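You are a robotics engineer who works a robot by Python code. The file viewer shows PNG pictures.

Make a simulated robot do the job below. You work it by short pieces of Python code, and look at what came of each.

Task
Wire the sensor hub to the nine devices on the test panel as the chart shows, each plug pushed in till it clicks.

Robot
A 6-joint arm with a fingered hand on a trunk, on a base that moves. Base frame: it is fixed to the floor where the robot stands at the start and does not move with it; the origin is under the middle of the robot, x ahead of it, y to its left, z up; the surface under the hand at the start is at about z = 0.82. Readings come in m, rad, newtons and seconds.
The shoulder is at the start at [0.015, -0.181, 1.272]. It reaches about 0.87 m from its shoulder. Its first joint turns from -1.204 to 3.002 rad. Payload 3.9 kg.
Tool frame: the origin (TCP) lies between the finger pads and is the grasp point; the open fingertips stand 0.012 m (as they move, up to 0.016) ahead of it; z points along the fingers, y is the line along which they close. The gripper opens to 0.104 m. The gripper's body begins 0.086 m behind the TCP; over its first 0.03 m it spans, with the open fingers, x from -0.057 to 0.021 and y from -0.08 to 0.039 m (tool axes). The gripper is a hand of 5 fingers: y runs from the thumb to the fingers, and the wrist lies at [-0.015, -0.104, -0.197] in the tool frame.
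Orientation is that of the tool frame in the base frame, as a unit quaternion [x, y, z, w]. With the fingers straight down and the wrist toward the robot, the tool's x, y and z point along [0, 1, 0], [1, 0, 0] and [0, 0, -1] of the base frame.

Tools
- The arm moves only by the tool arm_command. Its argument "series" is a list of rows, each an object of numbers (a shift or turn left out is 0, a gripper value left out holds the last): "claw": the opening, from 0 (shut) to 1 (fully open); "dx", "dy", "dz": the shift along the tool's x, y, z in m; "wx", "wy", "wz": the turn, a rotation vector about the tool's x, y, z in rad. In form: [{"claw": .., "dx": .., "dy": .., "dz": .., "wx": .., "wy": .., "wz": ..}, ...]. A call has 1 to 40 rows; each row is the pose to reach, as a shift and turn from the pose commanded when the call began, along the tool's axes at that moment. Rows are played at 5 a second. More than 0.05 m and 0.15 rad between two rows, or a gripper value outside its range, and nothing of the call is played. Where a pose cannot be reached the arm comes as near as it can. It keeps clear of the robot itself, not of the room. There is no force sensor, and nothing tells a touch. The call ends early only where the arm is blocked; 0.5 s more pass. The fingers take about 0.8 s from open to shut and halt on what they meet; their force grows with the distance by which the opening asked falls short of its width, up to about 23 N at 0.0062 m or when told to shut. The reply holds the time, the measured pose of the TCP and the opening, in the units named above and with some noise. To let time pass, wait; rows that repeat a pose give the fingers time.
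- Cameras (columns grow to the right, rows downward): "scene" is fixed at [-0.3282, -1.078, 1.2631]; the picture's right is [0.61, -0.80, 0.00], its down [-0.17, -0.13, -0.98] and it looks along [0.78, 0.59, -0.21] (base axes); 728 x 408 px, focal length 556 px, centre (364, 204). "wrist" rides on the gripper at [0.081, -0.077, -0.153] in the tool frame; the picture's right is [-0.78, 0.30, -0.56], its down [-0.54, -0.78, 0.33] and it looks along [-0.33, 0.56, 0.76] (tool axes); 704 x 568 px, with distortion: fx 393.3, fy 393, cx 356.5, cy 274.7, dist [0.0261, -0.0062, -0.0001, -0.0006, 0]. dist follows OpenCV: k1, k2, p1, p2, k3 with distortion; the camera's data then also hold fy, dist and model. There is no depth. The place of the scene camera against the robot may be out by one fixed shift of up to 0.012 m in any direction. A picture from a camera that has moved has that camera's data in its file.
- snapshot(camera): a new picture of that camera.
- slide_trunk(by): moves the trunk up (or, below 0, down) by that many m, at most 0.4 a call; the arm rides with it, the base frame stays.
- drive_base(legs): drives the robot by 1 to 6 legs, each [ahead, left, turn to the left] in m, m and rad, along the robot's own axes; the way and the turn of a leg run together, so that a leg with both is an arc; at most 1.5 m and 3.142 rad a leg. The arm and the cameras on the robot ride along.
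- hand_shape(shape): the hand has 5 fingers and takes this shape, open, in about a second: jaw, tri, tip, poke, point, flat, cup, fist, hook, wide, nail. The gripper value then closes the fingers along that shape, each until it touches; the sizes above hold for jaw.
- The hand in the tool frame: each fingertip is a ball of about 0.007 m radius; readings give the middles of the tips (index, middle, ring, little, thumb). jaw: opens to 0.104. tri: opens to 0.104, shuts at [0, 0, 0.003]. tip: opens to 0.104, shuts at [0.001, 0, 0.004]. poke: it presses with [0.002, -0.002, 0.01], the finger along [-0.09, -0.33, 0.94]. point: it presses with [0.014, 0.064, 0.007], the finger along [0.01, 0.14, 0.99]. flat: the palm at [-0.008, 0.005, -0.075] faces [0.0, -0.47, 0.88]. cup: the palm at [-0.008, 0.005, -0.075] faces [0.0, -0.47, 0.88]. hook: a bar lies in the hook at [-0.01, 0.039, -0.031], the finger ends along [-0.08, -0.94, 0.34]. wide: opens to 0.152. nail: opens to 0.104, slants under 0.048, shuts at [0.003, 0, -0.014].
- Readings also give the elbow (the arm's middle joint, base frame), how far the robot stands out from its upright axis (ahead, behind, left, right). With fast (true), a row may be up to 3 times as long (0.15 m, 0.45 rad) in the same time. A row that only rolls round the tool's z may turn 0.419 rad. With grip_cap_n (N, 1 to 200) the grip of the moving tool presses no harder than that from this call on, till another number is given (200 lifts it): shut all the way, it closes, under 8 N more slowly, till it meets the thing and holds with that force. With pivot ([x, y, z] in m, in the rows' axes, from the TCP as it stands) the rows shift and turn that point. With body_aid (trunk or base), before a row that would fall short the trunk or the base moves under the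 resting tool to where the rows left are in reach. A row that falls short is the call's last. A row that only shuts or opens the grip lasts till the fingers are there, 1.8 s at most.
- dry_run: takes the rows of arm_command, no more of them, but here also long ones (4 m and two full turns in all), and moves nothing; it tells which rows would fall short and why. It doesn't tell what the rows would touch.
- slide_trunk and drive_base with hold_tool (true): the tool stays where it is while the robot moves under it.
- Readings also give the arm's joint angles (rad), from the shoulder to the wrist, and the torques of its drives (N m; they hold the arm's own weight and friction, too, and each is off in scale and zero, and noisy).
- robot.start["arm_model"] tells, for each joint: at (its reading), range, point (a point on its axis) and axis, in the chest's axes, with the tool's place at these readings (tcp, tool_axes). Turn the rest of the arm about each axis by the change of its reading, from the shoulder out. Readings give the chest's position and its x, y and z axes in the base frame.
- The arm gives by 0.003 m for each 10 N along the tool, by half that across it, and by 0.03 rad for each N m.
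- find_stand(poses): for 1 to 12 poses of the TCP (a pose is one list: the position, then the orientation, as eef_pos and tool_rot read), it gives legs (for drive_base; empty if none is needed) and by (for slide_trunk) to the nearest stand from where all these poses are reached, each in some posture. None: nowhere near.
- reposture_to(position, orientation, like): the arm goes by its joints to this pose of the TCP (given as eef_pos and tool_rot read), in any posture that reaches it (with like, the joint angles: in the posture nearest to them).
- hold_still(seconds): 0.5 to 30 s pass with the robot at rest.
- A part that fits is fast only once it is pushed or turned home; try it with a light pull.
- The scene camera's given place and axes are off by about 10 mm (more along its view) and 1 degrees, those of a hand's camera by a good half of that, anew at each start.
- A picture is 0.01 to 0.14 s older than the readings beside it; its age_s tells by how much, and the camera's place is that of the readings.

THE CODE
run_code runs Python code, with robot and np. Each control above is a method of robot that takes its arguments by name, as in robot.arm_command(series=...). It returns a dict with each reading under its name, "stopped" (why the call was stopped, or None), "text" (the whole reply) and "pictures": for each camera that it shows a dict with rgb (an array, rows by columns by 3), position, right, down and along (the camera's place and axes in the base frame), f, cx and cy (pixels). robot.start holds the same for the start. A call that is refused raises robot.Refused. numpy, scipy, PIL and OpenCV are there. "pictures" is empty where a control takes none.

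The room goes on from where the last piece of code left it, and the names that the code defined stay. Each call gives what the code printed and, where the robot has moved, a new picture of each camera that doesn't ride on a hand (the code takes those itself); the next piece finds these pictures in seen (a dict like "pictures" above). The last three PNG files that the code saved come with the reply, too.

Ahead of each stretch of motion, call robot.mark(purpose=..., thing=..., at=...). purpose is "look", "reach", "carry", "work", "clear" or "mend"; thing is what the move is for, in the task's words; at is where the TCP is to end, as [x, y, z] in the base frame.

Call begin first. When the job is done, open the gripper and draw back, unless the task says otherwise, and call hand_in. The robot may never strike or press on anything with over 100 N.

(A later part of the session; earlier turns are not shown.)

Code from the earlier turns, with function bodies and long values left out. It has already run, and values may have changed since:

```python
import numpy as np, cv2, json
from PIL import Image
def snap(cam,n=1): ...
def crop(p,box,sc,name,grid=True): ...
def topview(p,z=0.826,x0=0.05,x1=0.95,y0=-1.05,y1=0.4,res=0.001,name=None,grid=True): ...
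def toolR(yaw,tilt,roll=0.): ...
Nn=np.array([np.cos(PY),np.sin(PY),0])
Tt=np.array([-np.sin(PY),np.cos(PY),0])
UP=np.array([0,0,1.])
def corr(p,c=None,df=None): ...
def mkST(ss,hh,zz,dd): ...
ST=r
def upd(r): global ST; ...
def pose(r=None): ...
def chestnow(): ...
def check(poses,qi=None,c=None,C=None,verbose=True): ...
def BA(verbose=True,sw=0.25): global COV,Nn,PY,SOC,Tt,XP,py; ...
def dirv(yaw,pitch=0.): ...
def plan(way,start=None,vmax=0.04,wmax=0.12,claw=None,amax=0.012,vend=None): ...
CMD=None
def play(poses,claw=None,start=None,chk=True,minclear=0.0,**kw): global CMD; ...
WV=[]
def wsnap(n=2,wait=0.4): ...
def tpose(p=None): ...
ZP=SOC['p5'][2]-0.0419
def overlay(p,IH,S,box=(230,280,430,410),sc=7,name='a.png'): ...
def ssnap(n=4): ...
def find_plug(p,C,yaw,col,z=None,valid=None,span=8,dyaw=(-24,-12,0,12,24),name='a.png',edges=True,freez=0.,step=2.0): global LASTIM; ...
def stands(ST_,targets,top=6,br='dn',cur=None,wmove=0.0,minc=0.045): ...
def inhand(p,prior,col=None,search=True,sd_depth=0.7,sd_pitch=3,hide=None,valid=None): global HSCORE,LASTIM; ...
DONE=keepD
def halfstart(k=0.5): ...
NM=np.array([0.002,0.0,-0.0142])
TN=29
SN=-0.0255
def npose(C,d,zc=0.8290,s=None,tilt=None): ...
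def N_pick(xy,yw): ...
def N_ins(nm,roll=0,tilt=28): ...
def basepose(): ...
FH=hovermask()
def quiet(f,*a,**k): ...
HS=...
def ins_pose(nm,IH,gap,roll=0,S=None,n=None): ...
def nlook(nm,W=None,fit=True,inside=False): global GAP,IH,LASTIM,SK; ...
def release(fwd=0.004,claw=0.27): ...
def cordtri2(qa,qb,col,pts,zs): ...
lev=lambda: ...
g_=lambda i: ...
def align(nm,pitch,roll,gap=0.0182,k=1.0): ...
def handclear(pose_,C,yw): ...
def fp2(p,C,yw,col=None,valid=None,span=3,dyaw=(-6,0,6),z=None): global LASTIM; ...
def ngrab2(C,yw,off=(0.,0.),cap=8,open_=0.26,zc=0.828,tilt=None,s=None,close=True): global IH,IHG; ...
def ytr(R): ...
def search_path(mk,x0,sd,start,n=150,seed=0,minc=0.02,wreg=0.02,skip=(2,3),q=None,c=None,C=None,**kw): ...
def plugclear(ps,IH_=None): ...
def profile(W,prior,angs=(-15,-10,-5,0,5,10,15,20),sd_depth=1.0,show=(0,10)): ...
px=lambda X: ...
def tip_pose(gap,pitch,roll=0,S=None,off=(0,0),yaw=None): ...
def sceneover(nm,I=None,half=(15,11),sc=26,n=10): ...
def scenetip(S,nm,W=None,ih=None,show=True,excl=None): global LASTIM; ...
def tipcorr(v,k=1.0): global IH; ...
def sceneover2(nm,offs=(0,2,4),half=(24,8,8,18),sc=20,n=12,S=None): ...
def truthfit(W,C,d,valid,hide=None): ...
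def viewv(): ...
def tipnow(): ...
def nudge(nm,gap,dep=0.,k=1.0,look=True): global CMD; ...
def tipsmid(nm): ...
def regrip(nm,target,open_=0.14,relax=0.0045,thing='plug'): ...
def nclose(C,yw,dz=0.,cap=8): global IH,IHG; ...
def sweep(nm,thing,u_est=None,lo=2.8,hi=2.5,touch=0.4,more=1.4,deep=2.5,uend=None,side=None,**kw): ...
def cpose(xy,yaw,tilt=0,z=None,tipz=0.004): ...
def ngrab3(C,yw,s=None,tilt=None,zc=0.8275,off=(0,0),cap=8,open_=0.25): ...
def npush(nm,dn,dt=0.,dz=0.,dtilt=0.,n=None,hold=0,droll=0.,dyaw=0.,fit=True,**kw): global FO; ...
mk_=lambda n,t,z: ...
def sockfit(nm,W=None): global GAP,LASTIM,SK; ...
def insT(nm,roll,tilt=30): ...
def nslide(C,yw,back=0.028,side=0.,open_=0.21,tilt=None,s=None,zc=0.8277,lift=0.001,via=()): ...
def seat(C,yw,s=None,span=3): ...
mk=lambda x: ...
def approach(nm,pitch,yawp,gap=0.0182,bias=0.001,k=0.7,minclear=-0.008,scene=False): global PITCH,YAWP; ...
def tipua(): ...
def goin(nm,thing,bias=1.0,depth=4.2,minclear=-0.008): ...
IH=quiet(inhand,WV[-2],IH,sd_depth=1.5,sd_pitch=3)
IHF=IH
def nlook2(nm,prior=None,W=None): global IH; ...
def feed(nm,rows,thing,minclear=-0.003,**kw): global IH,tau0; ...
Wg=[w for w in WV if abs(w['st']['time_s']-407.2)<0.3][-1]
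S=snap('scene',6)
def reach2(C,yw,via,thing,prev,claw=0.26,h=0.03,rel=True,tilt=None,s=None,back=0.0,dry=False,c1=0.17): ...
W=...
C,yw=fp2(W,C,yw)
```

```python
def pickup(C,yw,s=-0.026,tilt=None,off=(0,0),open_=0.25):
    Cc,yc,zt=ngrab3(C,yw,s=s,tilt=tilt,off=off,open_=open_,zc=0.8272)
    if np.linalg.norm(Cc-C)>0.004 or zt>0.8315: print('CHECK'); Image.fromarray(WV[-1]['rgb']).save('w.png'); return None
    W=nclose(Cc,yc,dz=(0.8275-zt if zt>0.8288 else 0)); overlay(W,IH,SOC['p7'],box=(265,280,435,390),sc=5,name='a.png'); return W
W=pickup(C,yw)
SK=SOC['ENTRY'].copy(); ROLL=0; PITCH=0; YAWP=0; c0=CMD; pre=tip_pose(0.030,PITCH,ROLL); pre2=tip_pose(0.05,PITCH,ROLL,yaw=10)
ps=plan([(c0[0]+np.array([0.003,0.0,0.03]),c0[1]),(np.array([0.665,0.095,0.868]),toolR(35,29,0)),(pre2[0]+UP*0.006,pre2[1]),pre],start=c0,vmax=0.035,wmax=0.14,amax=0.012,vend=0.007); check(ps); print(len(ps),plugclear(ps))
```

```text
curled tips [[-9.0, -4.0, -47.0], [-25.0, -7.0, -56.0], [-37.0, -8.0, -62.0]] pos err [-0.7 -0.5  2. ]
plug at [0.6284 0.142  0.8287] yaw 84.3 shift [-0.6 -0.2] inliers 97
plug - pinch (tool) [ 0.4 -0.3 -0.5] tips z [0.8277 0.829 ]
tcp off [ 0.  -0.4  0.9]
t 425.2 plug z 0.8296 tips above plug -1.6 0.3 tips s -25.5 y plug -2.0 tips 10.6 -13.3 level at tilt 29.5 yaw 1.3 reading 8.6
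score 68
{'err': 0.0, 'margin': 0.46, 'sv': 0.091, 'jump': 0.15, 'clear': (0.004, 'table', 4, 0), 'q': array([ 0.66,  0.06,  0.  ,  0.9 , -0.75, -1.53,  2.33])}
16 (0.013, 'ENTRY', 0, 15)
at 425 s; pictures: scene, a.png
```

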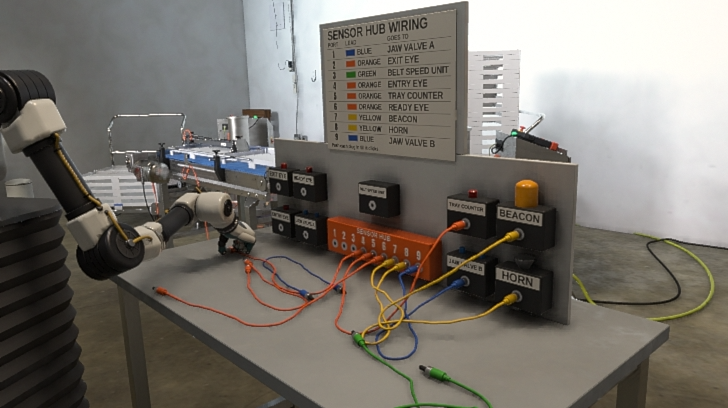

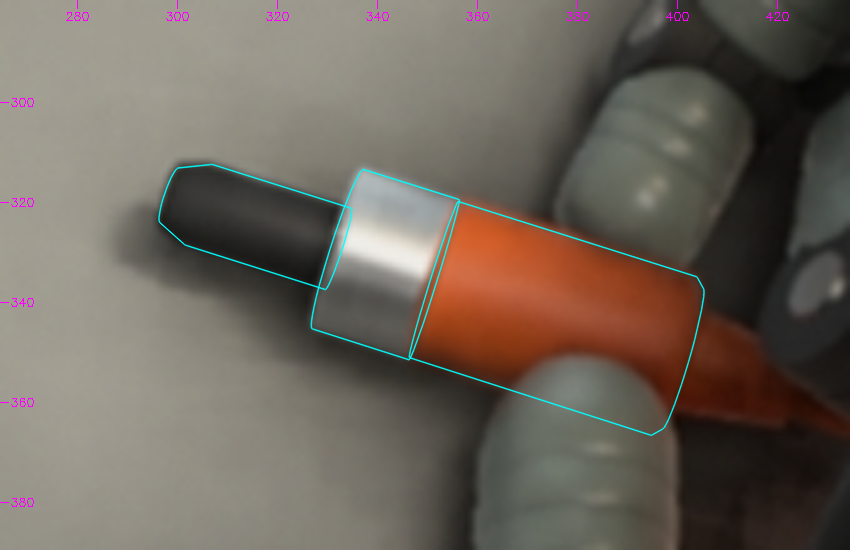

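```python
def carry(nm,ps,thing,cap=9):
    global IH,IHF
    robot.mark(purpose='carry',thing=thing,at=ps[-1][0].tolist())
    play(ps,start=CMD,claw=0,grip_cap_n=cap,minclear=-0.014); return firstlook(nm)
def firstlook(nm):
    global IH,IHF
    W=wsnap(n=4,wait=0.3); IH=quiet(inhand,W,IH,sd_depth=1.5,sd_pitch=5); nlook(nm); IHF=IH
    Image.fromarray(LASTIM).save('a.png'); Image.fromarray(W['rgb']).save('w.png'); _=profile(W,IH,angs=(-6,-3,0,3,6),show=(),sd_depth=1.5); return W
def approach(nm,pitch,yawp,gap=0.0186,bias=0.001,k=0.7,minclear=-0.008,scene=False):
    global PITCH,YAWP
    PITCH,YAWP=pitch,yawp; B=np.array([Nn,Tt,UP]); o=-B@viewv()*bias; st=halfstart(k); tg=tip_pose(gap,PITCH,ROLL,off=o[1:]); ps=plan([tg],start=st,vmax=0.006,amax=0.004,wmax=0.04)+[tg]
    quiet(play,ps,start=st,minclear=minclear); W=wsnap(n=4,wait=0.2); print('pose err',(B@(tpose()[0]-CMD[0])*1e3).round(1),'hand',ytr(tpose()[1]).round(1)); nlook2(nm); Image.fromarray(LASTIM).save('a.png'); tipua()
    if scene: Image.fromarray(sceneover2(nm,offs=(-2,0,2))).save('s.png')
W=carry('ENTRY',ps,'orange plug for the entry eye')
```

```text
t 428.8 pos [0.7137 0.0652 0.8571] err mm [-1.1 -1.2  1.4] mrad [-3.  2. -5.] gap 0.0083
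t 428.8 plug z 0.8698 tips above plug -0.7 0.3 tips s -25.7 y plug -1.5 tips 9.4 -14.0 level at tilt 27.5 yaw 2.7 reading 8.3
rings ['p1', 'p2', 'ENTRY', 'A'] score 74 socket - model [-1.5 -0.4  0. ]
collar (n,t,z) mm [-28.1   -0.41   0.09] tip [-12.11  -0.09   0.58] yaw,pitch deg [1.17 1.76]
-6 [ 0.5 -0.   0.6 -0. ] level tilt 22.0 yaw 5.2 score 64.8 {0: -0.04, 1: 0.07, 2: -0.31, 3: 0.13, 4: 0.26, 5: -0.19, 6: 0.44, 7: -0.46, 8: -1.35, 10: 0.02, 12: 0.57, 14: 0.04}
-3 [ 0.2  0.   1.2 -0. ] level tilt 24.8 yaw 3.9 score 70.6 {0: 0.09, 1: 0.01, 2: -0.13, 3: -0.05, 4: 0.39, 5: -0.24, 6: 0.39, 7: -0.25, 8: -0.49, 10: 0.02, 12: 0.25, 14: 0.21}
0 [ 0. -0.  0.  0.] level tilt 27.5 yaw 2.7 score 74.0 {0: 0.11, 1: -0.03, 2: -0.16, 3: -0.03, 4: 0.37, 5: -0.23, 6: 0.1, 7: -0.06, 8: -0.03, 10: -0.02, 12: -0.01, 14: 0.79}
3 [-0.2 -0.  -1.8  0.1] level tilt 30.3 yaw 1.4 score 68.9 {0: 0.12, 1: 0.01, 2: -0.23, 3: -0.01, 4: 0.17, 5: -0.18, 6: -0.27, 7: 0.17, 8: 0.45, 10: -0.12, 12: -0.17, 14: 1.4}
6 [-0.4 -0.1 -1.5  0.1] level tilt 33.1 yaw 0.2 score 60.3 {0: 0.26, 1: -0.09, 2: -0.14, 3: -0.14, 4: 0.26, 5: -0.29, 6: -0.48, 7: 0.17, 8: 1.69, 10: -0.08, 12: -0.04, 14: 1.34}
at 429 s; pictures: scene, a.png, w.png
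```

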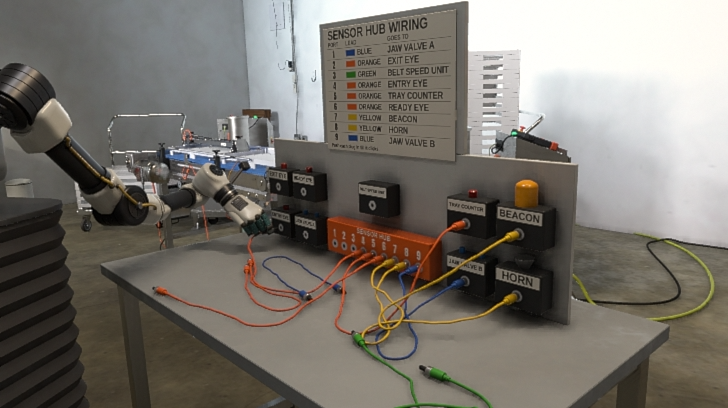

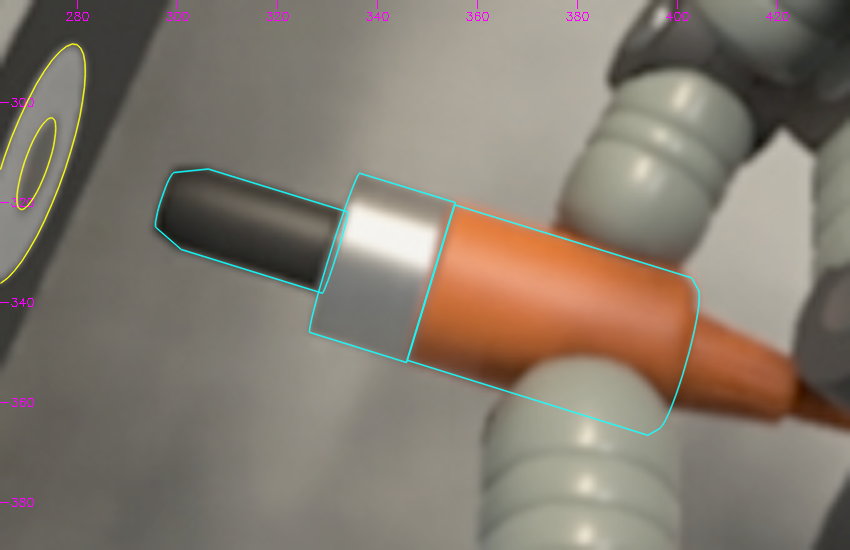

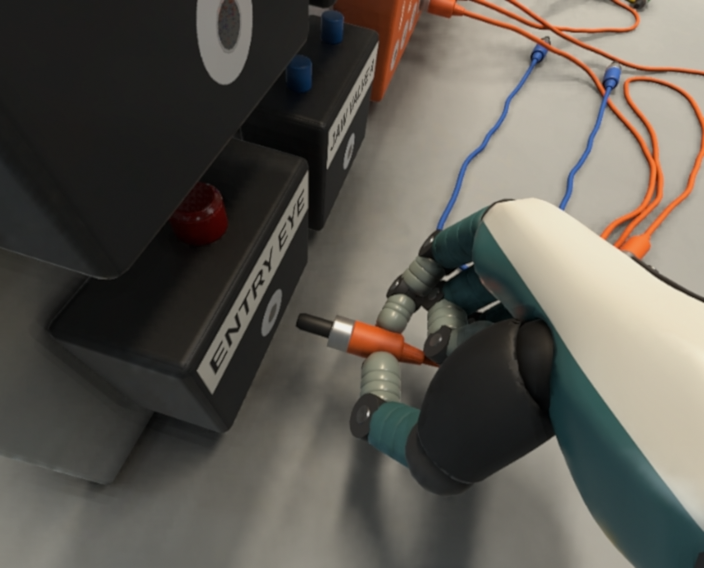

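```python
approach('ENTRY',1.5,1,k=1.0)
t,G_,u,a=tipua()
if HSCORE>55 and np.linalg.norm(t[1:]-u)<2.5: goin('ENTRY','orange plug for the entry eye',bias=1.0)
```

```text
pose err [ 0.6 -0.2  0.2] hand [-11.9  29.5  -0.1]
t 429.8 plug z 0.8705 tips above plug -0.7 0.3 tips s -25.7 y plug -1.6 tips 9.4 -14.0 level at tilt 27.5 yaw 2.7 reading 8.3
rings ['ENTRY', 'A'] score 68 socket - model [-1.1 -0.6  0.3]
collar (n,t,z) mm [-18.57   0.28   0.57] tip [-2.58  0.62  1.1 ] yaw,pitch deg [1.21 1.89]
tip n -2.6 u 1.3 a 0.1; grip u -0.4 a -0.1 u [0.43 0.9 ]
tip n -2.6 u 1.3 a 0.1; grip u -0.4 a -0.1 u [0.43 0.9 ]
tip n -2.6 u 1.3 a 0.1; grip u -0.4 a -0.1 u [0.43 0.9 ]
force [ 3.5 -0.7 -1.4] pose err [ 0.2 -0.4  0.7] clear (0.024, 'EXIT', 0, 0)
t 431.2 plug z 0.8717 tips above plug -0.8 0.5 tips s -25.3 y plug -1.5 tips 9.4 -12.4 level at tilt 28.3 yaw 3.3 reading 8.3
rings ['A'] score 62 socket - model [-0.7 -0.5  0.4]
collar (n,t,z) mm [-12.13   0.21   1.23] tip [3.86 0.72 1.52] yaw,pitch deg [1.82 1.06]
tip n 3.9 u 1.7 a -0.0; grip u 0.4 a -0.9 u [0.43 0.9 ]
at 431 s; pictures: scene, a.png
```

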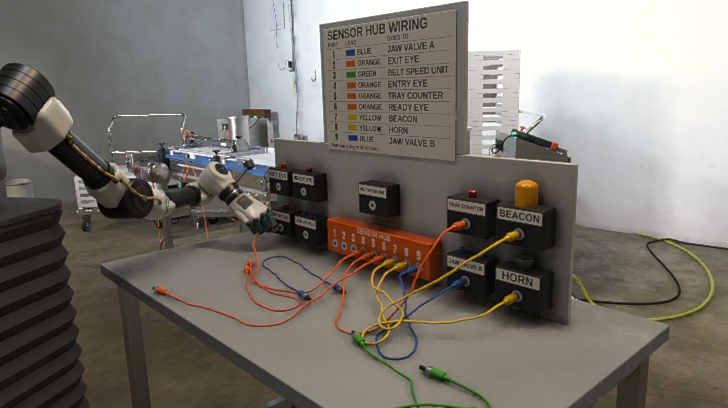

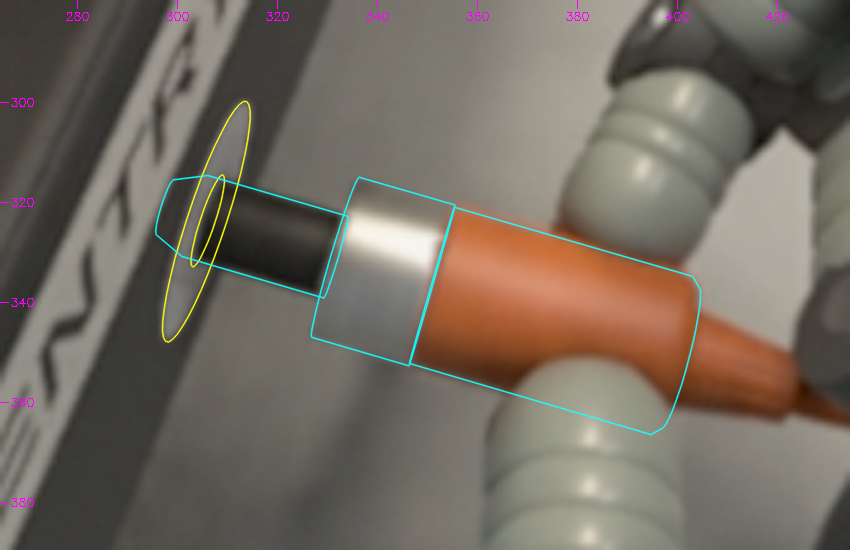

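```python
import inspect
robot.mark(purpose='work',thing='orange plug into ENTRY EYE',at=(CMD[0]+Nn*0.012).tolist())
npush('ENTRY',0.0068,0.0012,0.0006,dtilt=2,n=3,claw=0,grip_cap_n=16); Image.fromarray(LASTIM).save('a.png')
```

```text
t 432.2 force [ 5.1  1.3 -1.1] pose err [-3.3  0.5 -1.4] clear (0.026, 'EXIT', 0, 0)
gap 9.4 (colour 9.3) slant -0.8 (nose toward t 0.90 z -0.43) side 1.4 tips mid (n,t,z) [-34.    1.4  -1. ] rings 0
at 432 s; pictures: scene, a.png
```

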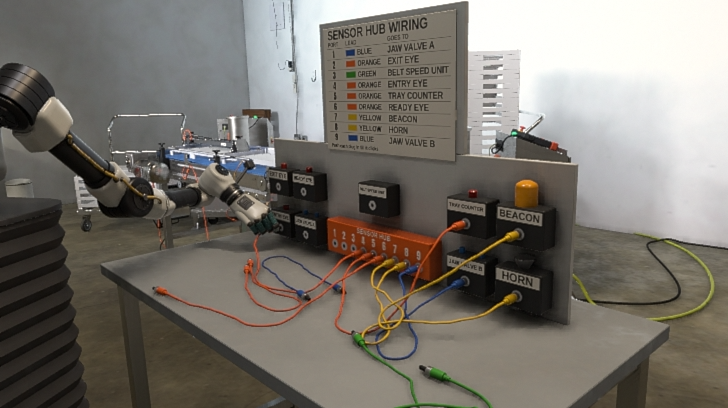

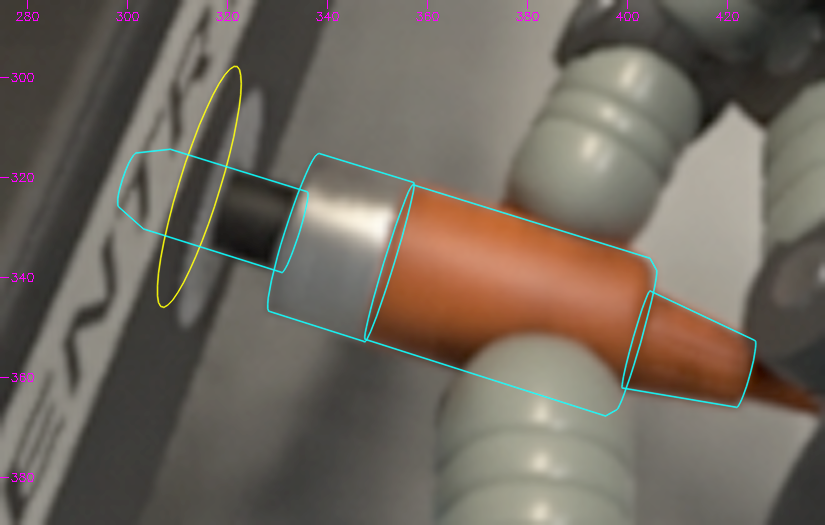

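```python
npush('ENTRY',0.012,0.0005,0.0005,n=3,claw=0,grip_cap_n=24); Image.fromarray(LASTIM).save('a.png')
```

```text
t 433.0 force [12.5  1.8 -1.2] pose err [-5.4 -0.4 -0.9] clear (0.018, 'EXIT', 0, 0)
gap 0.8 (colour 0.8) slant -0.0 (nose toward t 0.90 z -0.43) side 0.8 tips mid (n,t,z) [-24.7   1.5   0.2] rings 0
at 433 s; pictures: scene, a.png
```

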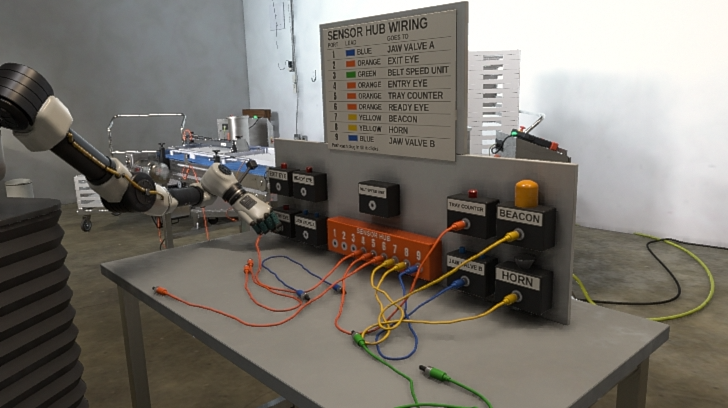

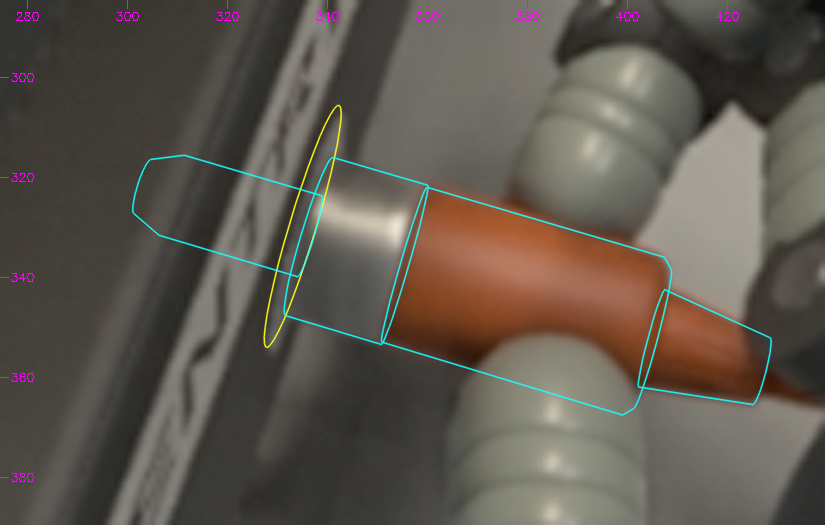

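```python
npush('ENTRY',-0.0105,-0.0008,-0.0003,n=2,claw=0,grip_cap_n=16); Image.fromarray(LASTIM).save('a.png')
```

```text
t 433.8 force [-4.6  1.2  0.7] pose err [ 1.9  0.9 -0.2] clear (0.021, 'EXIT', 0, 0)
gap 1.0 (colour 0.8) slant -0.3 (nose toward t 0.90 z -0.43) side 1.3 tips mid (n,t,z) [-26.3   2.    1.4] rings 0
at 434 s; pictures: scene, a.png
```

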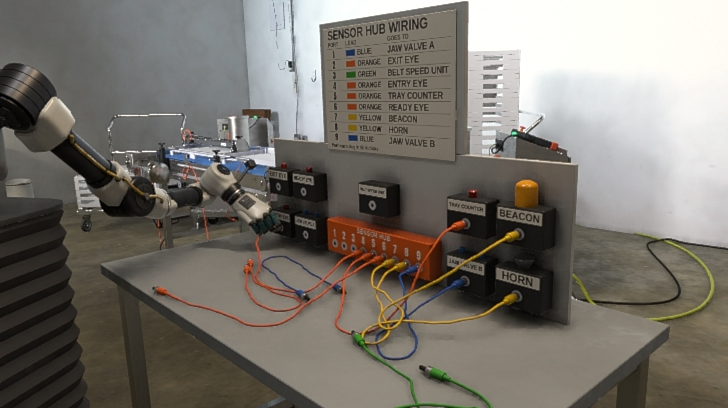

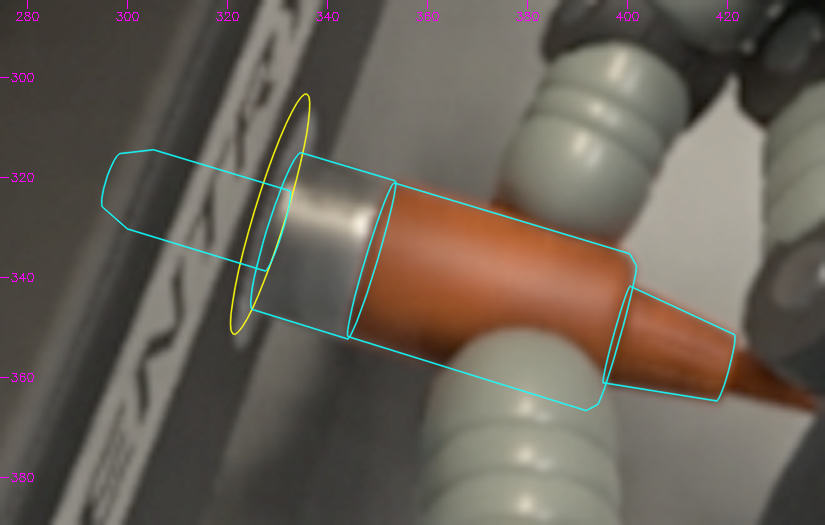

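```python
W=wsnap(n=4,wait=0.0)
im=crop(W,(290,295,380,370),10,None); Image.fromarray((255*(im/255.)**0.6).astype(np.uint8)).save('a.png')
Image.fromarray(W['rgb']).save('w.png')
S=ssnap() if 'n' not in inspect.signature(ssnap).parameters else ssnap(n=6)
crop(S,(140,200,420,350),5,'s.png')
```

```text
at 434 s; pictures: a.png, w.png, s.png
```

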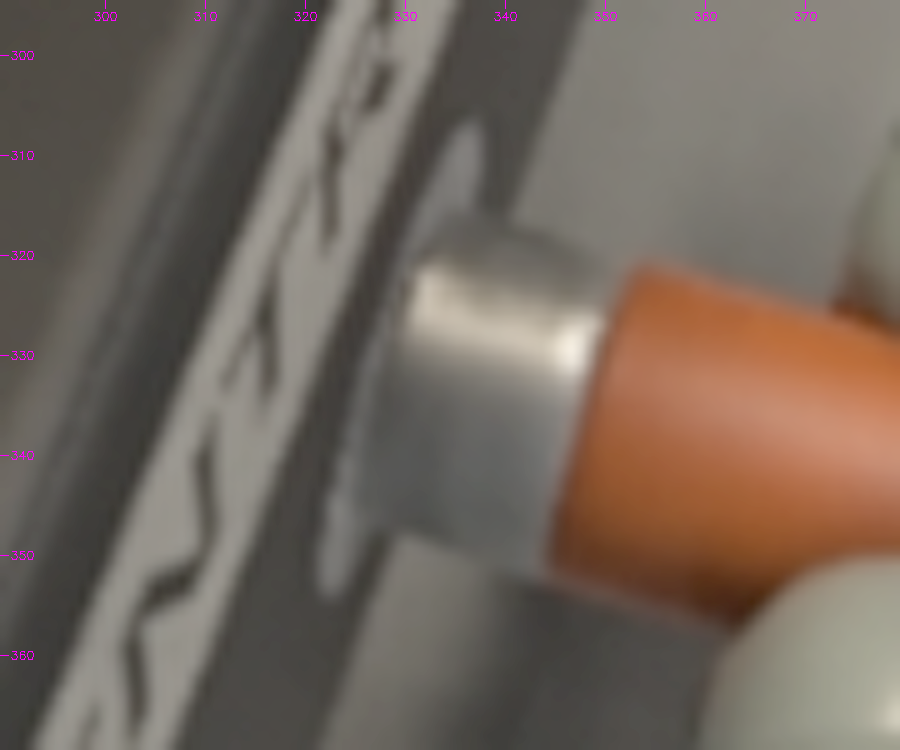

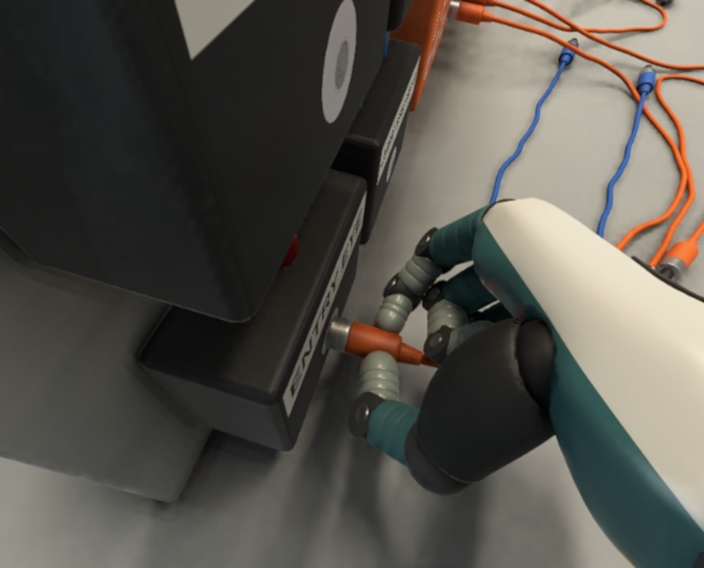

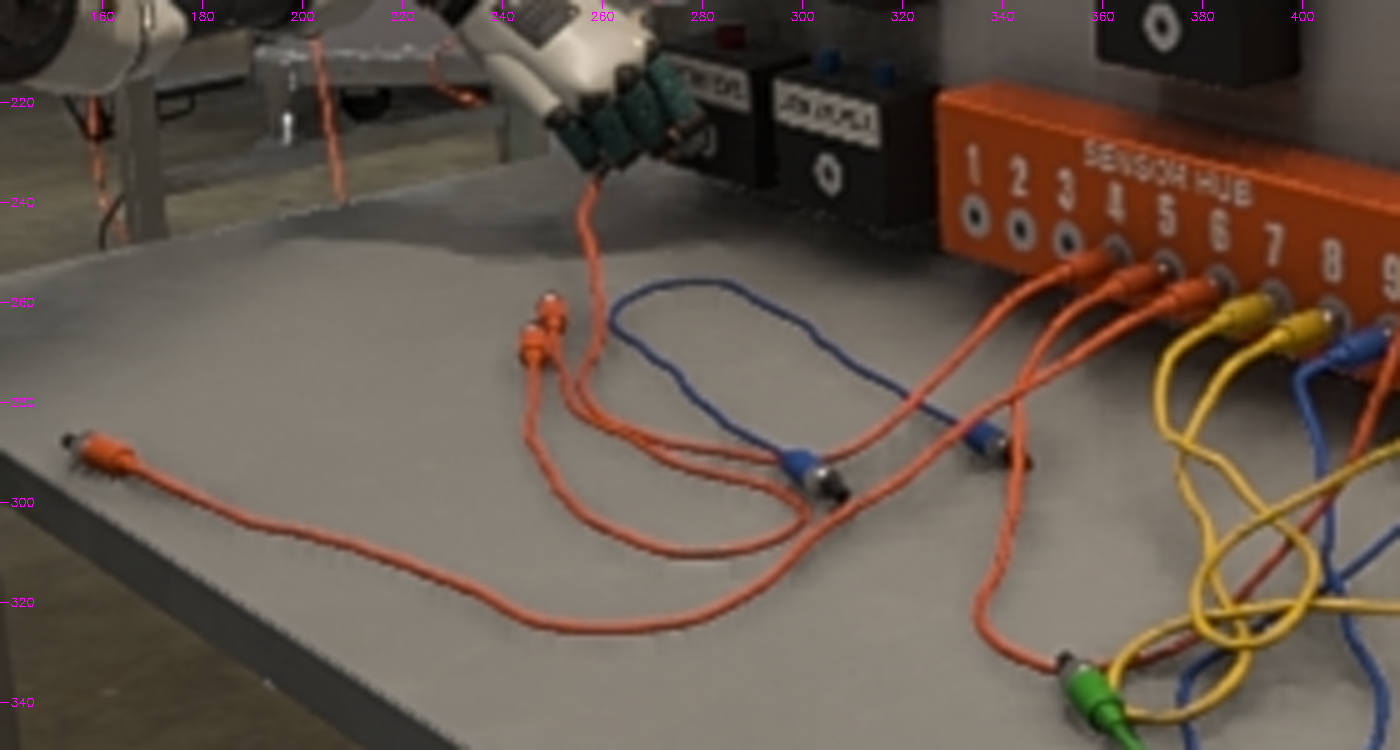

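```python
DONE.append('ENTRY')
Sc=corr(S)
topview(Sc,z=0.826,x0=0.25,x1=0.85,y0=-0.55,y1=0.3,res=0.0007,name='t.png')
C2,y2=find_plug(S,np.array([0.548,-0.035,ZP]),52,'orange',edges=False,name='a.png')
C1,y1=find_plug(S,np.array([0.577,0.006,ZP]),65,'orange',edges=False,name=None)
topview(corr(W),z=0.826,x0=0.4,x1=0.75,y0=-0.45,y1=0.1,res=0.0005,name='w.png')
print({k:v.round(3) for k,v in SOC.items()}); print(basepose(), ST['joint angles'])
```

```text
plug at [ 0.5453 -0.0332  0.8287] yaw 71.8 shift [ 3.7 -1.6] 
plug at [ 0.5853 -0.0076  0.8287] yaw 50.9 shift [  3.9 -10.8] 
{'p1': array([ 0.72 , -0.183,  0.871]), 'p2': array([ 0.714, -0.218,  0.871]), 'p3': array([ 0.707, -0.253,  0.871]), 'p4': array([ 0.701, -0.289,  0.871]), 'p5': array([ 0.694, -0.324,  0.871]), 'p6': array([ 0.688, -0.36 ,  0.871]), 'p7': array([ 0.681, -0.395,  0.871]), 'p8': array([ 0.675, -0.43 ,  0.871]), 'p9': array([ 0.668, -0.466,  0.871]), 'ENTRY': array([0.765, 0.059, 0.871]), 'A': array([ 0.743, -0.059,  0.871]), 'B': array([ 0.645, -0.59 ,  0.871]), 'HORN': array([ 0.624, -0.708,  0.871]), 'EXIT': array([0.765, 0.059, 0.991]), 'READY': array([ 0.743, -0.059,  0.991]), 'BELT': array([ 0.694, -0.324,  0.991]), 'TRAY': array([ 0.645, -0.59 ,  0.991]), 'BEACON': array([ 0.624, -0.708,  0.991])}
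[0.0343 0.2298 0.381 ] [0.723, 0.073, 0.0, 0.806, -0.768, -1.478, 2.368]
at 434 s; pictures: t.png, a.png, w.png
```

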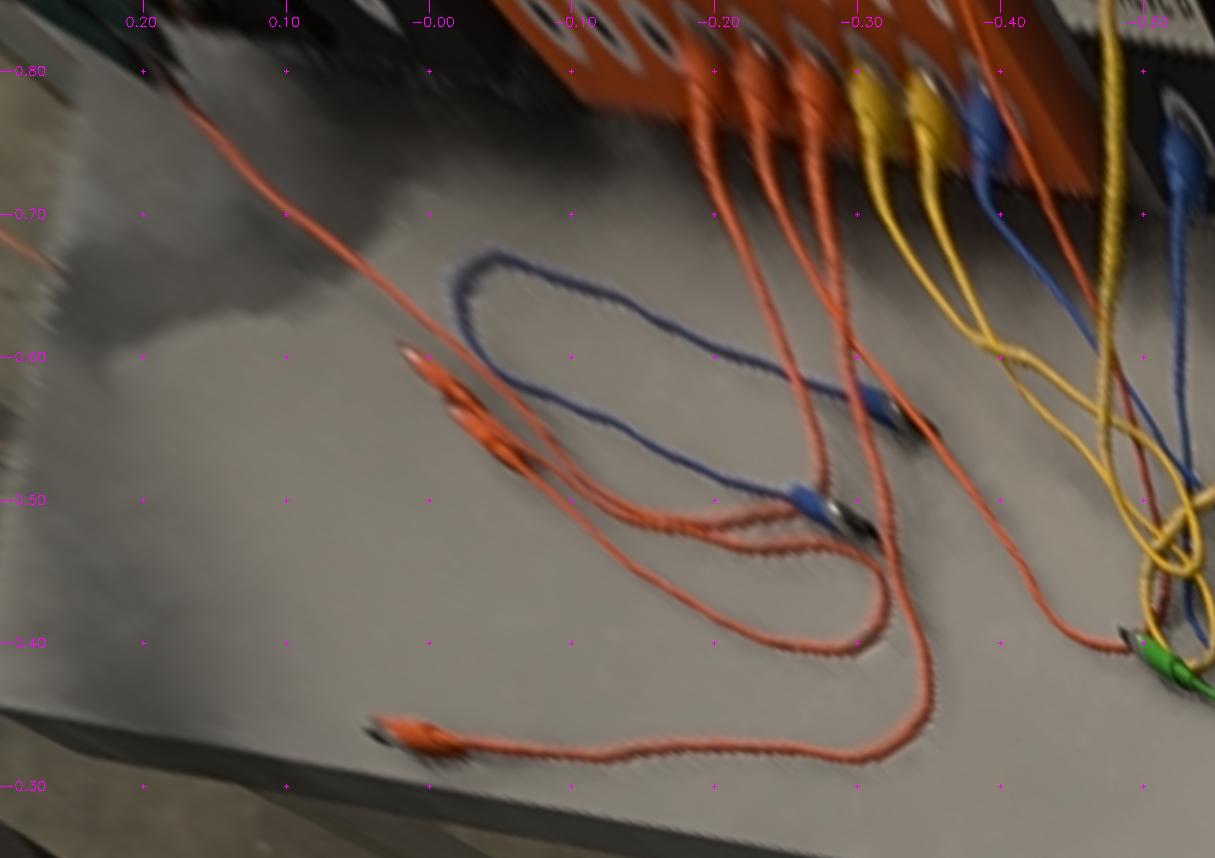

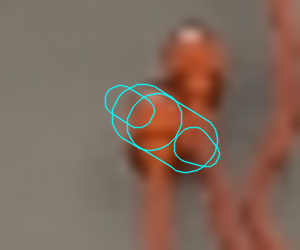

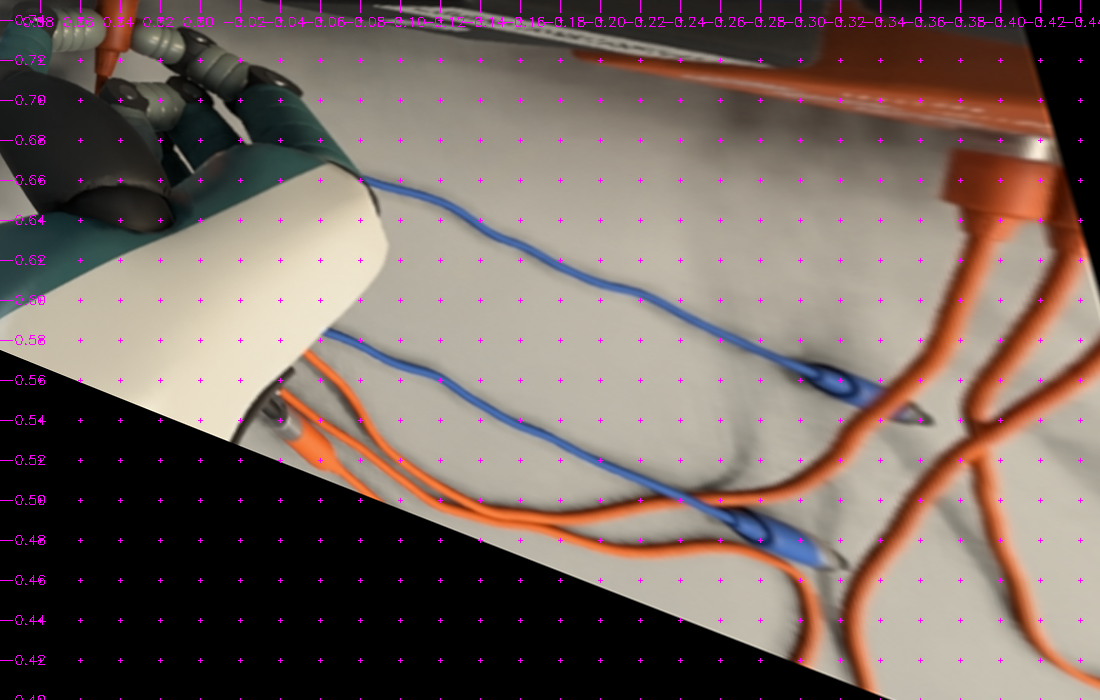

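```python
C=np.array([0.547,-0.034,ZP]); yw=47
via=[(np.array([0.62,0.02,0.925]),toolR(20,28))]
ps=reach2(C,yw,via,'orange plug for port 2','ENTRY',h=0.036,dry=True)
for T in N_pick(C,yw)+N_pick(np.array([0.582,0.0]),50)+N_ins('p2'): print(check([T],verbose=False))
```

```text
{'err': 0.0297, 'margin': 0.01, 'sv': 0.009, 'jump': 0.72, 'clear': (0.016, 'boot ENTRY', 4, 0), 'q': array([-1.05,  1.56,  0.  ,  2.01, -0.28, -0.86,  2.99])}
13 rows
{'err': 0.0001, 'margin': 0.57, 'sv': 0.068, 'jump': 0.0, 'clear': (-0.006, 'table', 4, 0), 'q': array([-0.56,  0.79,  0.  ,  1.95, -0.12, -0.84,  2.  ])}
{'err': 0.002, 'margin': 0.31, 'sv': 0.0, 'jump': 0.0, 'clear': (0.042, 'table', 4, 0), 'q': array([-0.84,  1.28,  0.  ,  2.07, -0.16, -0.88,  2.57])}
{'err': 0.0, 'margin': 0.62, 'sv': 0.099, 'jump': 0.0, 'clear': (-0.006, 'table', 4, 0), 'q': array([-0.35,  0.63,  0.  ,  1.89, -0.04, -0.9 ,  1.7 ])}
{'err': 0.0, 'margin': 0.48, 'sv': 0.062, 'jump': 0.0, 'clear': (0.044, 'table', 4, 0), 'q': array([-0.41,  0.81,  0.  ,  2.04,  0.03, -1.  ,  1.82])}
{'err': 0.0, 'margin': 0.53, 'sv': 0.096, 'jump': 0.0, 'clear': (0.036, 'table', 4, 0), 'q': array([ 0.15,  0.68,  0.  ,  1.38, -0.11, -1.47,  2.23])}
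{'err': 0.0, 'margin': 0.67, 'sv': 0.087, 'jump': 0.0, 'clear': (0.01, 'hub', 9, 0), 'q': array([ 0.4 ,  0.62,  0.  ,  1.06, -0.2 , -1.34,  2.13])}
at 434 s; pictures: none, as the robot has not moved
```

```python
print(ST['chest position'], [k for k in ST.keys()])
GS=mkST(np.arange(-0.06,0.42,0.04),np.arange(-6,50,6),[-0.09,-0.05,-0.01,0.03],np.arange(-0.13,0.021,0.03))
cur=(0.23,-0.01,22,-0.01)
T1=N_pick(C,47)+N_ins('p2')+N_ins('p1',-22)+N_ins('A')+N_pick(np.array([0.62,-0.1]),-5)
print('all'); stands(GS,T1,cur=cur,wmove=0.5)
T2=N_pick(np.array([0.582,0.0]),50)+N_ins('p2')+N_ins('p1',-22)+N_ins('A')+N_pick(np.array([0.62,-0.1]),-5)
print('Ob1'); stands(GS,T2,cur=cur,wmove=0.5)
G1=mkST([0.23],[22],[-0.13,-0.09,-0.05,-0.01,0.03,0.07],[-0.01]); print('trunk only'); _=stands(G1,T1)
```

```text
[0.0177, 0.2174, 1.2624] ['stopped', 'text', 'time_s', 'eef_pos', 'tool_rot', 'finger_gap', 'shape', 'fingertips', 'joint angles', 'joint torques', 'elbow', "joints allow a turn about the tool's z of", 'trunk travel left (down, up)', 'robot x, y, heading', 'stands out', 'chest position', 'chest axes', 'pictures']
all
s 0.22 d 0.02 h 18 z 0.03 margins [0.67 0.5  0.62 0.69 0.62 0.49 0.53 0.58 0.63 0.49] clear [0.07 0.12 0.1  0.08 0.04 0.04 0.1  0.08 0.06 0.09]
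s 0.26 d 0.02 h 18 z 0.03 margins [0.65 0.49 0.67 0.65 0.66 0.49 0.54 0.65 0.65 0.51] clear [0.06 0.11 0.1  0.08 0.04 0.04 0.1  0.08 0.06 0.1 ]
s 0.18 d 0.02 h 18 z 0.03 margins [0.67 0.5  0.59 0.71 0.59 0.46 0.47 0.51 0.56 0.48] clear [0.07 0.12 0.1  0.08 0.04 0.04 0.1  0.09 0.06 0.09]
s 0.22 d 0.02 h 24 z 0.03 margins [0.58 0.45 0.58 0.7  0.54 0.58 0.46 0.59 0.56 0.42] clear [0.06 0.11 0.1  0.08 0.04 0.04 0.1  0.09 0.06 0.1 ]
s 0.30 d 0.02 h 6 z -0.01 margins [0.62 0.48 0.7  0.6  0.67 0.48 0.5  0.51 0.64 0.54] clear [0.08 0.12 0.1  0.07 0.04 0.04 0.08 0.07 0.05 0.07]
s 0.22 d -0.01 h 18 z -0.01 margins [0.59 0.44 0.56 0.66 0.59 0.5  0.48 0.6  0.54 0.41] clear [0.07 0.11 0.1  0.07 0.04 0.04 0.09 0.08 0.05 0.07]
Ob1
s 0.26 d 0.02 h 18 z 0.03 margins [0.74 0.58 0.67 0.65 0.66 0.49 0.54 0.65 0.65 0.51] clear [0.07 0.12 0.1  0.08 0.04 0.04 0.1  0.08 0.06 0.1 ]
s 0.22 d 0.02 h 18 z 0.03 margins [0.74 0.57 0.62 0.69 0.62 0.49 0.53 0.58 0.63 0.49] clear [0.07 0.12 0.1  0.08 0.04 0.04 0.1  0.08 0.06 0.09]
s 0.26 d 0.02 h 24 z 0.03 margins [0.65 0.47 0.64 0.67 0.58 0.58 0.47 0.6  0.6  0.45] clear [0.06 0.11 0.1  0.08 0.04 0.04 0.1  0.08 0.06 0.11]
s 0.30 d 0.02 h 18 z 0.03 margins [0.73 0.55 0.74 0.6  0.7  0.47 0.56 0.69 0.68 0.54] clear [0.07 0.11 0.1  0.08 0.04 0.04 0.1  0.08 0.06 0.11]
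s 0.18 d 0.02 h 18 z 0.03 margins [0.64 0.59 0.59 0.71 0.59 0.46 0.47 0.51 0.56 0.48] clear [0.08 0.1  0.1  0.08 0.04 0.04 0.1  0.09 0.06 0.09]
s 0.30 d 0.02 h 12 z -0.01 margins [0.64 0.5  0.65 0.68 0.67 0.58 0.51 0.62 0.61 0.47] clear [0.07 0.12 0.1  0.07 0.04 0.04 0.08 0.08 0.05 0.07]
trunk only
s 0.23 d -0.01 h 22 z 0.03 margins [0.7  0.56 0.67 0.55 0.65 0.31 0.55 0.52 0.63 0.49] clear [0.06 0.11 0.1  0.08 0.04 0.04 0.1  0.09 0.06 0.1 ]
s 0.23 d -0.01 h 22 z -0.01 margins [0.58 0.08 0.55 0.67 0.54 0.56 0.43 0.58 0.51 0.37] clear [0.06 0.11 0.1  0.08 0.04 0.04 0.08 0.08 0.06 0.08]
s 0.23 d -0.01 h 22 z 0.07 margins [ 0.75  0.69  0.69  0.28  0.48 -1.    0.64  0.17  0.67  0.61] clear [0.06 0.11 0.1  0.09 0.04 0.31 0.1  0.1  0.06 0.11]
s 0.23 d -0.01 h 22 z -0.05 margins [ 0.13 -1.    0.43  0.56  0.44  0.59  0.32  0.45  0.38  0.25] clear [0.06 0.26 0.09 0.08 0.04 0.04 0.05 0.08 0.03 0.06]
s 0.23 d -0.01 h 22 z -0.09 margins [-1.   -1.    0.34  0.45  0.34  0.49  0.21  0.34  0.26  0.13] clear [0.24 0.24 0.08 0.07 0.02 0.03 0.02 0.05 0.02 0.03]
s 0.23 d -0.01 h 22 z -0.13 margins [-1.   -1.    0.27  0.35  0.25  0.4   0.11  0.24  0.15  0.02] clear [ 0.19  0.19  0.08  0.05 -0.01  0.01 -0.01  0.01 -0.01  0.01]
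at 434 s; pictures: none, as the robot has not moved
```

```python
c0=CMD; a=(c0[0]+Nn*0.003,c0[1]); first=(a[0]-Nn*0.018-a[1][:,2]*0.03,a[1]); mid=(np.array([0.625,0.025,0.892]),toolR(12,28))
ps=plan([first,mid],start=a,vmax=0.04,wmax=0.145); print(len(ps)); o=check([a,a]+ps)
c,Cc_=chestnow(); d=dirv(np.radians(yw)); gp,gR=npose(C,d); m2=(mid[0]+UP*0.03,mid[1])
ps2=plan([(gp+UP*0.058-d*0.004,gR),(gp+UP*0.036,gR)],start=m2,vmax=0.04,wmax=0.145,vend=0.009); print(len(ps2)); check(ps2,qi=o['q'],c=c+UP*0.03,C=Cc_); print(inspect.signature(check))
```

```text
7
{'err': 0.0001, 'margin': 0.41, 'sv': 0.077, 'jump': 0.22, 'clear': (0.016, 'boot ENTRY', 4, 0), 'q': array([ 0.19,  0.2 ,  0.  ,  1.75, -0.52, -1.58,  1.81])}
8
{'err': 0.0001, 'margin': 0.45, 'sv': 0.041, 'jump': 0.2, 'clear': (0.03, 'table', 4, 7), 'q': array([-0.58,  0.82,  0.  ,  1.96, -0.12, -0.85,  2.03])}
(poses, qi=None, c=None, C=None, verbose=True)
at 434 s; pictures: none, as the robot has not moved
```

```python
robot.mark(purpose='clear',thing='ENTRY EYE plug',at=mid[0].tolist())
quiet(play,[a,a]+ps,start=c0,claw=[0.14,0.17,0.17,0.17]+[0.26]*(len(ps)-2),minclear=-0.01,grip_cap_n=12)
robot.mark(purpose='reach',thing='orange plug for port 2',at=gp.tolist())
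r=upd(robot.slide_trunk(by=0.03)); st=pose(); print(st[0],r['chest position'],r['stopped'])
ps2=plan([(gp+UP*0.058-d*0.004,gR),(gp+UP*0.036,gR)],start=st,vmax=0.04,wmax=0.145,vend=0.009)
play(ps2,start=st,claw=0.26); W=wsnap(n=3,wait=0.2); Image.fromarray(W['rgb']).save('w.png')
topview(corr(W),z=0.828,x0=0.46,x1=0.68,y0=-0.16,y1=0.08,res=0.00025,name='t.png')
```

```text
[0.623  0.0267 0.924 ] [0.0114, 0.2164, 1.291] None
t 439.8 pos [ 0.5308 -0.0494  0.8528] err mm [-2.3 -0.5  1.2] mrad [ 2. -4.  0.] gap 0.027
at 440 s; pictures: scene, w.png, t.png
```

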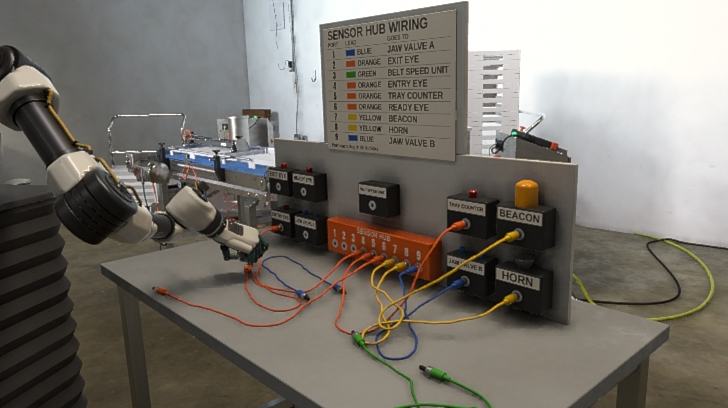

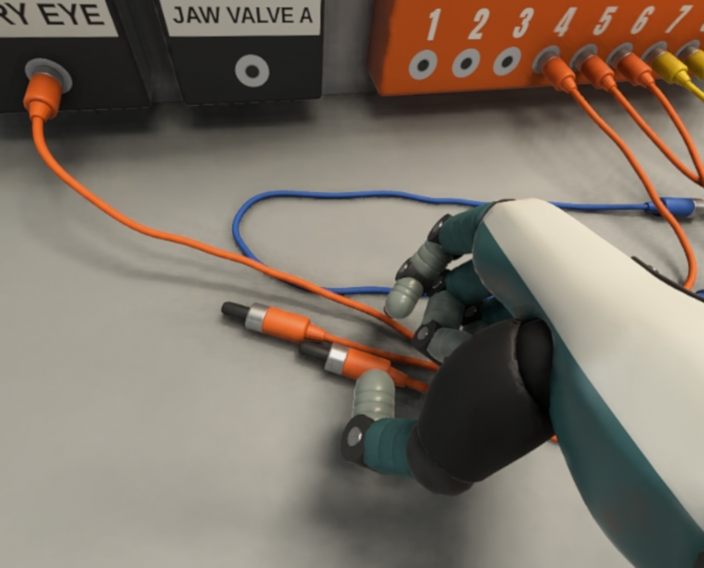

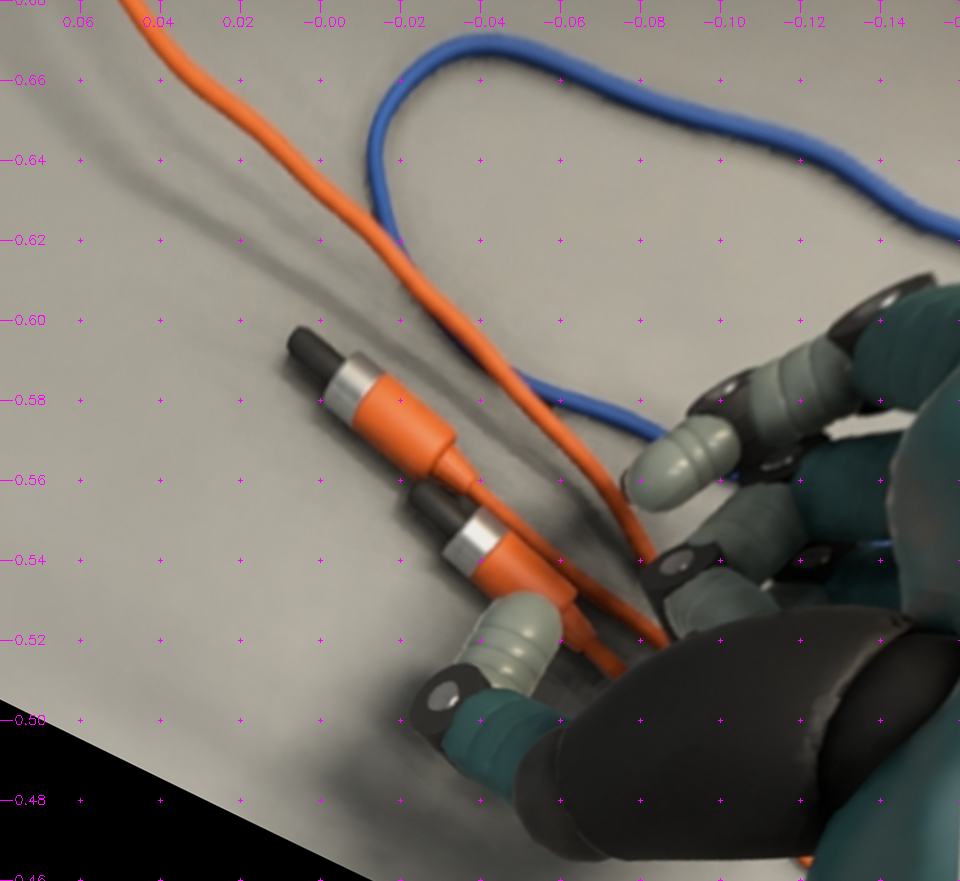

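```python
COL='orange'
C1,y1=fp2(W,np.array([0.587,-0.005,ZP]),48); Image.fromarray(LASTIM).save('a.png')
C2,y2=fp2(W,np.array([0.547,-0.034,ZP]),48)
d=dirv(np.radians(y1))
for s in (-0.026,-0.024,-0.022):
    T=npose(C1,d,zc=0.8275,s=s); print(s,handclear(T,C2,y2))
print(SN,TN,NM,HS.round(3))
```

```text
plug at [ 0.5852 -0.0056  0.8287] yaw 50.2 shift [-1.2 -1.1] inliers 100
plug at [ 0.5473 -0.0354  0.8287] yaw 48.2 shift [ 0.4 -1.4] inliers 84
-0.026 [(np.float64(14.3), 11), (np.float64(13.9), 3), (np.float64(17.1), 3)]
-0.024 [(np.float64(14.4), 11), (np.float64(13.8), 3), (np.float64(17.2), 3)]
-0.022 [(np.float64(14.7), 11), (np.float64(13.7), 3), (np.float64(17.4), 3)]
-0.0255 29 [ 0.002   0.     -0.0142] [[ 0.081 -0.077 -0.153  0.02 ]
 [ 0.    -0.045 -0.06   0.016]
 [ 0.006  0.035 -0.06   0.016]
 [-0.044  0.02  -0.04   0.01 ]
 [-0.028  0.02  -0.028  0.009]
 [-0.045  0.01  -0.08   0.016]
 [-0.015 -0.03  -0.11   0.04 ]
 [-0.015 -0.07  -0.153  0.045]
 [-0.015 -0.104 -0.197  0.055]
 [ 0.004  0.03  -0.019  0.008]
 [ 0.006  0.044 -0.04   0.009]
 [ 0.002 -0.036 -0.023  0.009]
 [-0.012  0.028 -0.026  0.008]]
at 440 s; pictures: a.png
```

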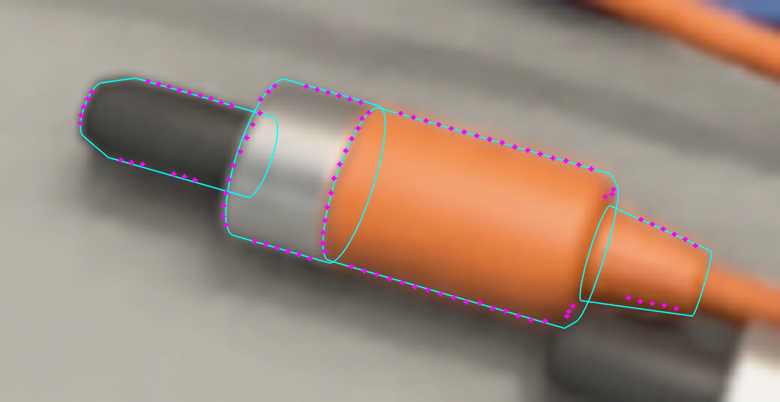

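```python
robot.mark(purpose='reach',thing='orange plug for port 2',at=npose(C1,d,s=-0.0235)[0].tolist())
gp,gR=npose(C1,d,zc=0.8272,s=-0.0235); lf=np.cross(UP,d); st=tpose()
ps=plan([(gp+lf*0.002+UP*0.022-d*0.003,gR),(gp+lf*0.002+UP*0.003,gR),(gp,gR)],start=st,vmax=0.016,wmax=0.06,amax=0.008,vend=0.004)
r=quiet(play,ps,start=st,claw=0.24,minclear=-0.014); W=wsnap(wait=0.2); print(len(ps),'rows; pos err',((tpose()[0]-CMD[0])*1e3).round(1),'curled',(np.array(r['fingertips'])[1:4]*1e3).round(0).tolist())
Cc,yc,zt=seat(C1,y1,s=-0.0235); crop(W,(250,230,480,420),4,'w.png')
```

```text
7 rows; pos err [1.4 0.6 2. ] curled [[-8.0, -4.0, -47.0], [-25.0, -8.0, -55.0], [-36.0, -8.0, -63.0]]
plug at [ 0.5854 -0.0044  0.8287] yaw 49.9 shift [0.1 1.2] inliers 88
plug - pinch (tool) [-0.6 -1.4  0.3] tips z [0.8276 0.8302] hand yaw 50.3
at 442 s; pictures: scene, w.png
```

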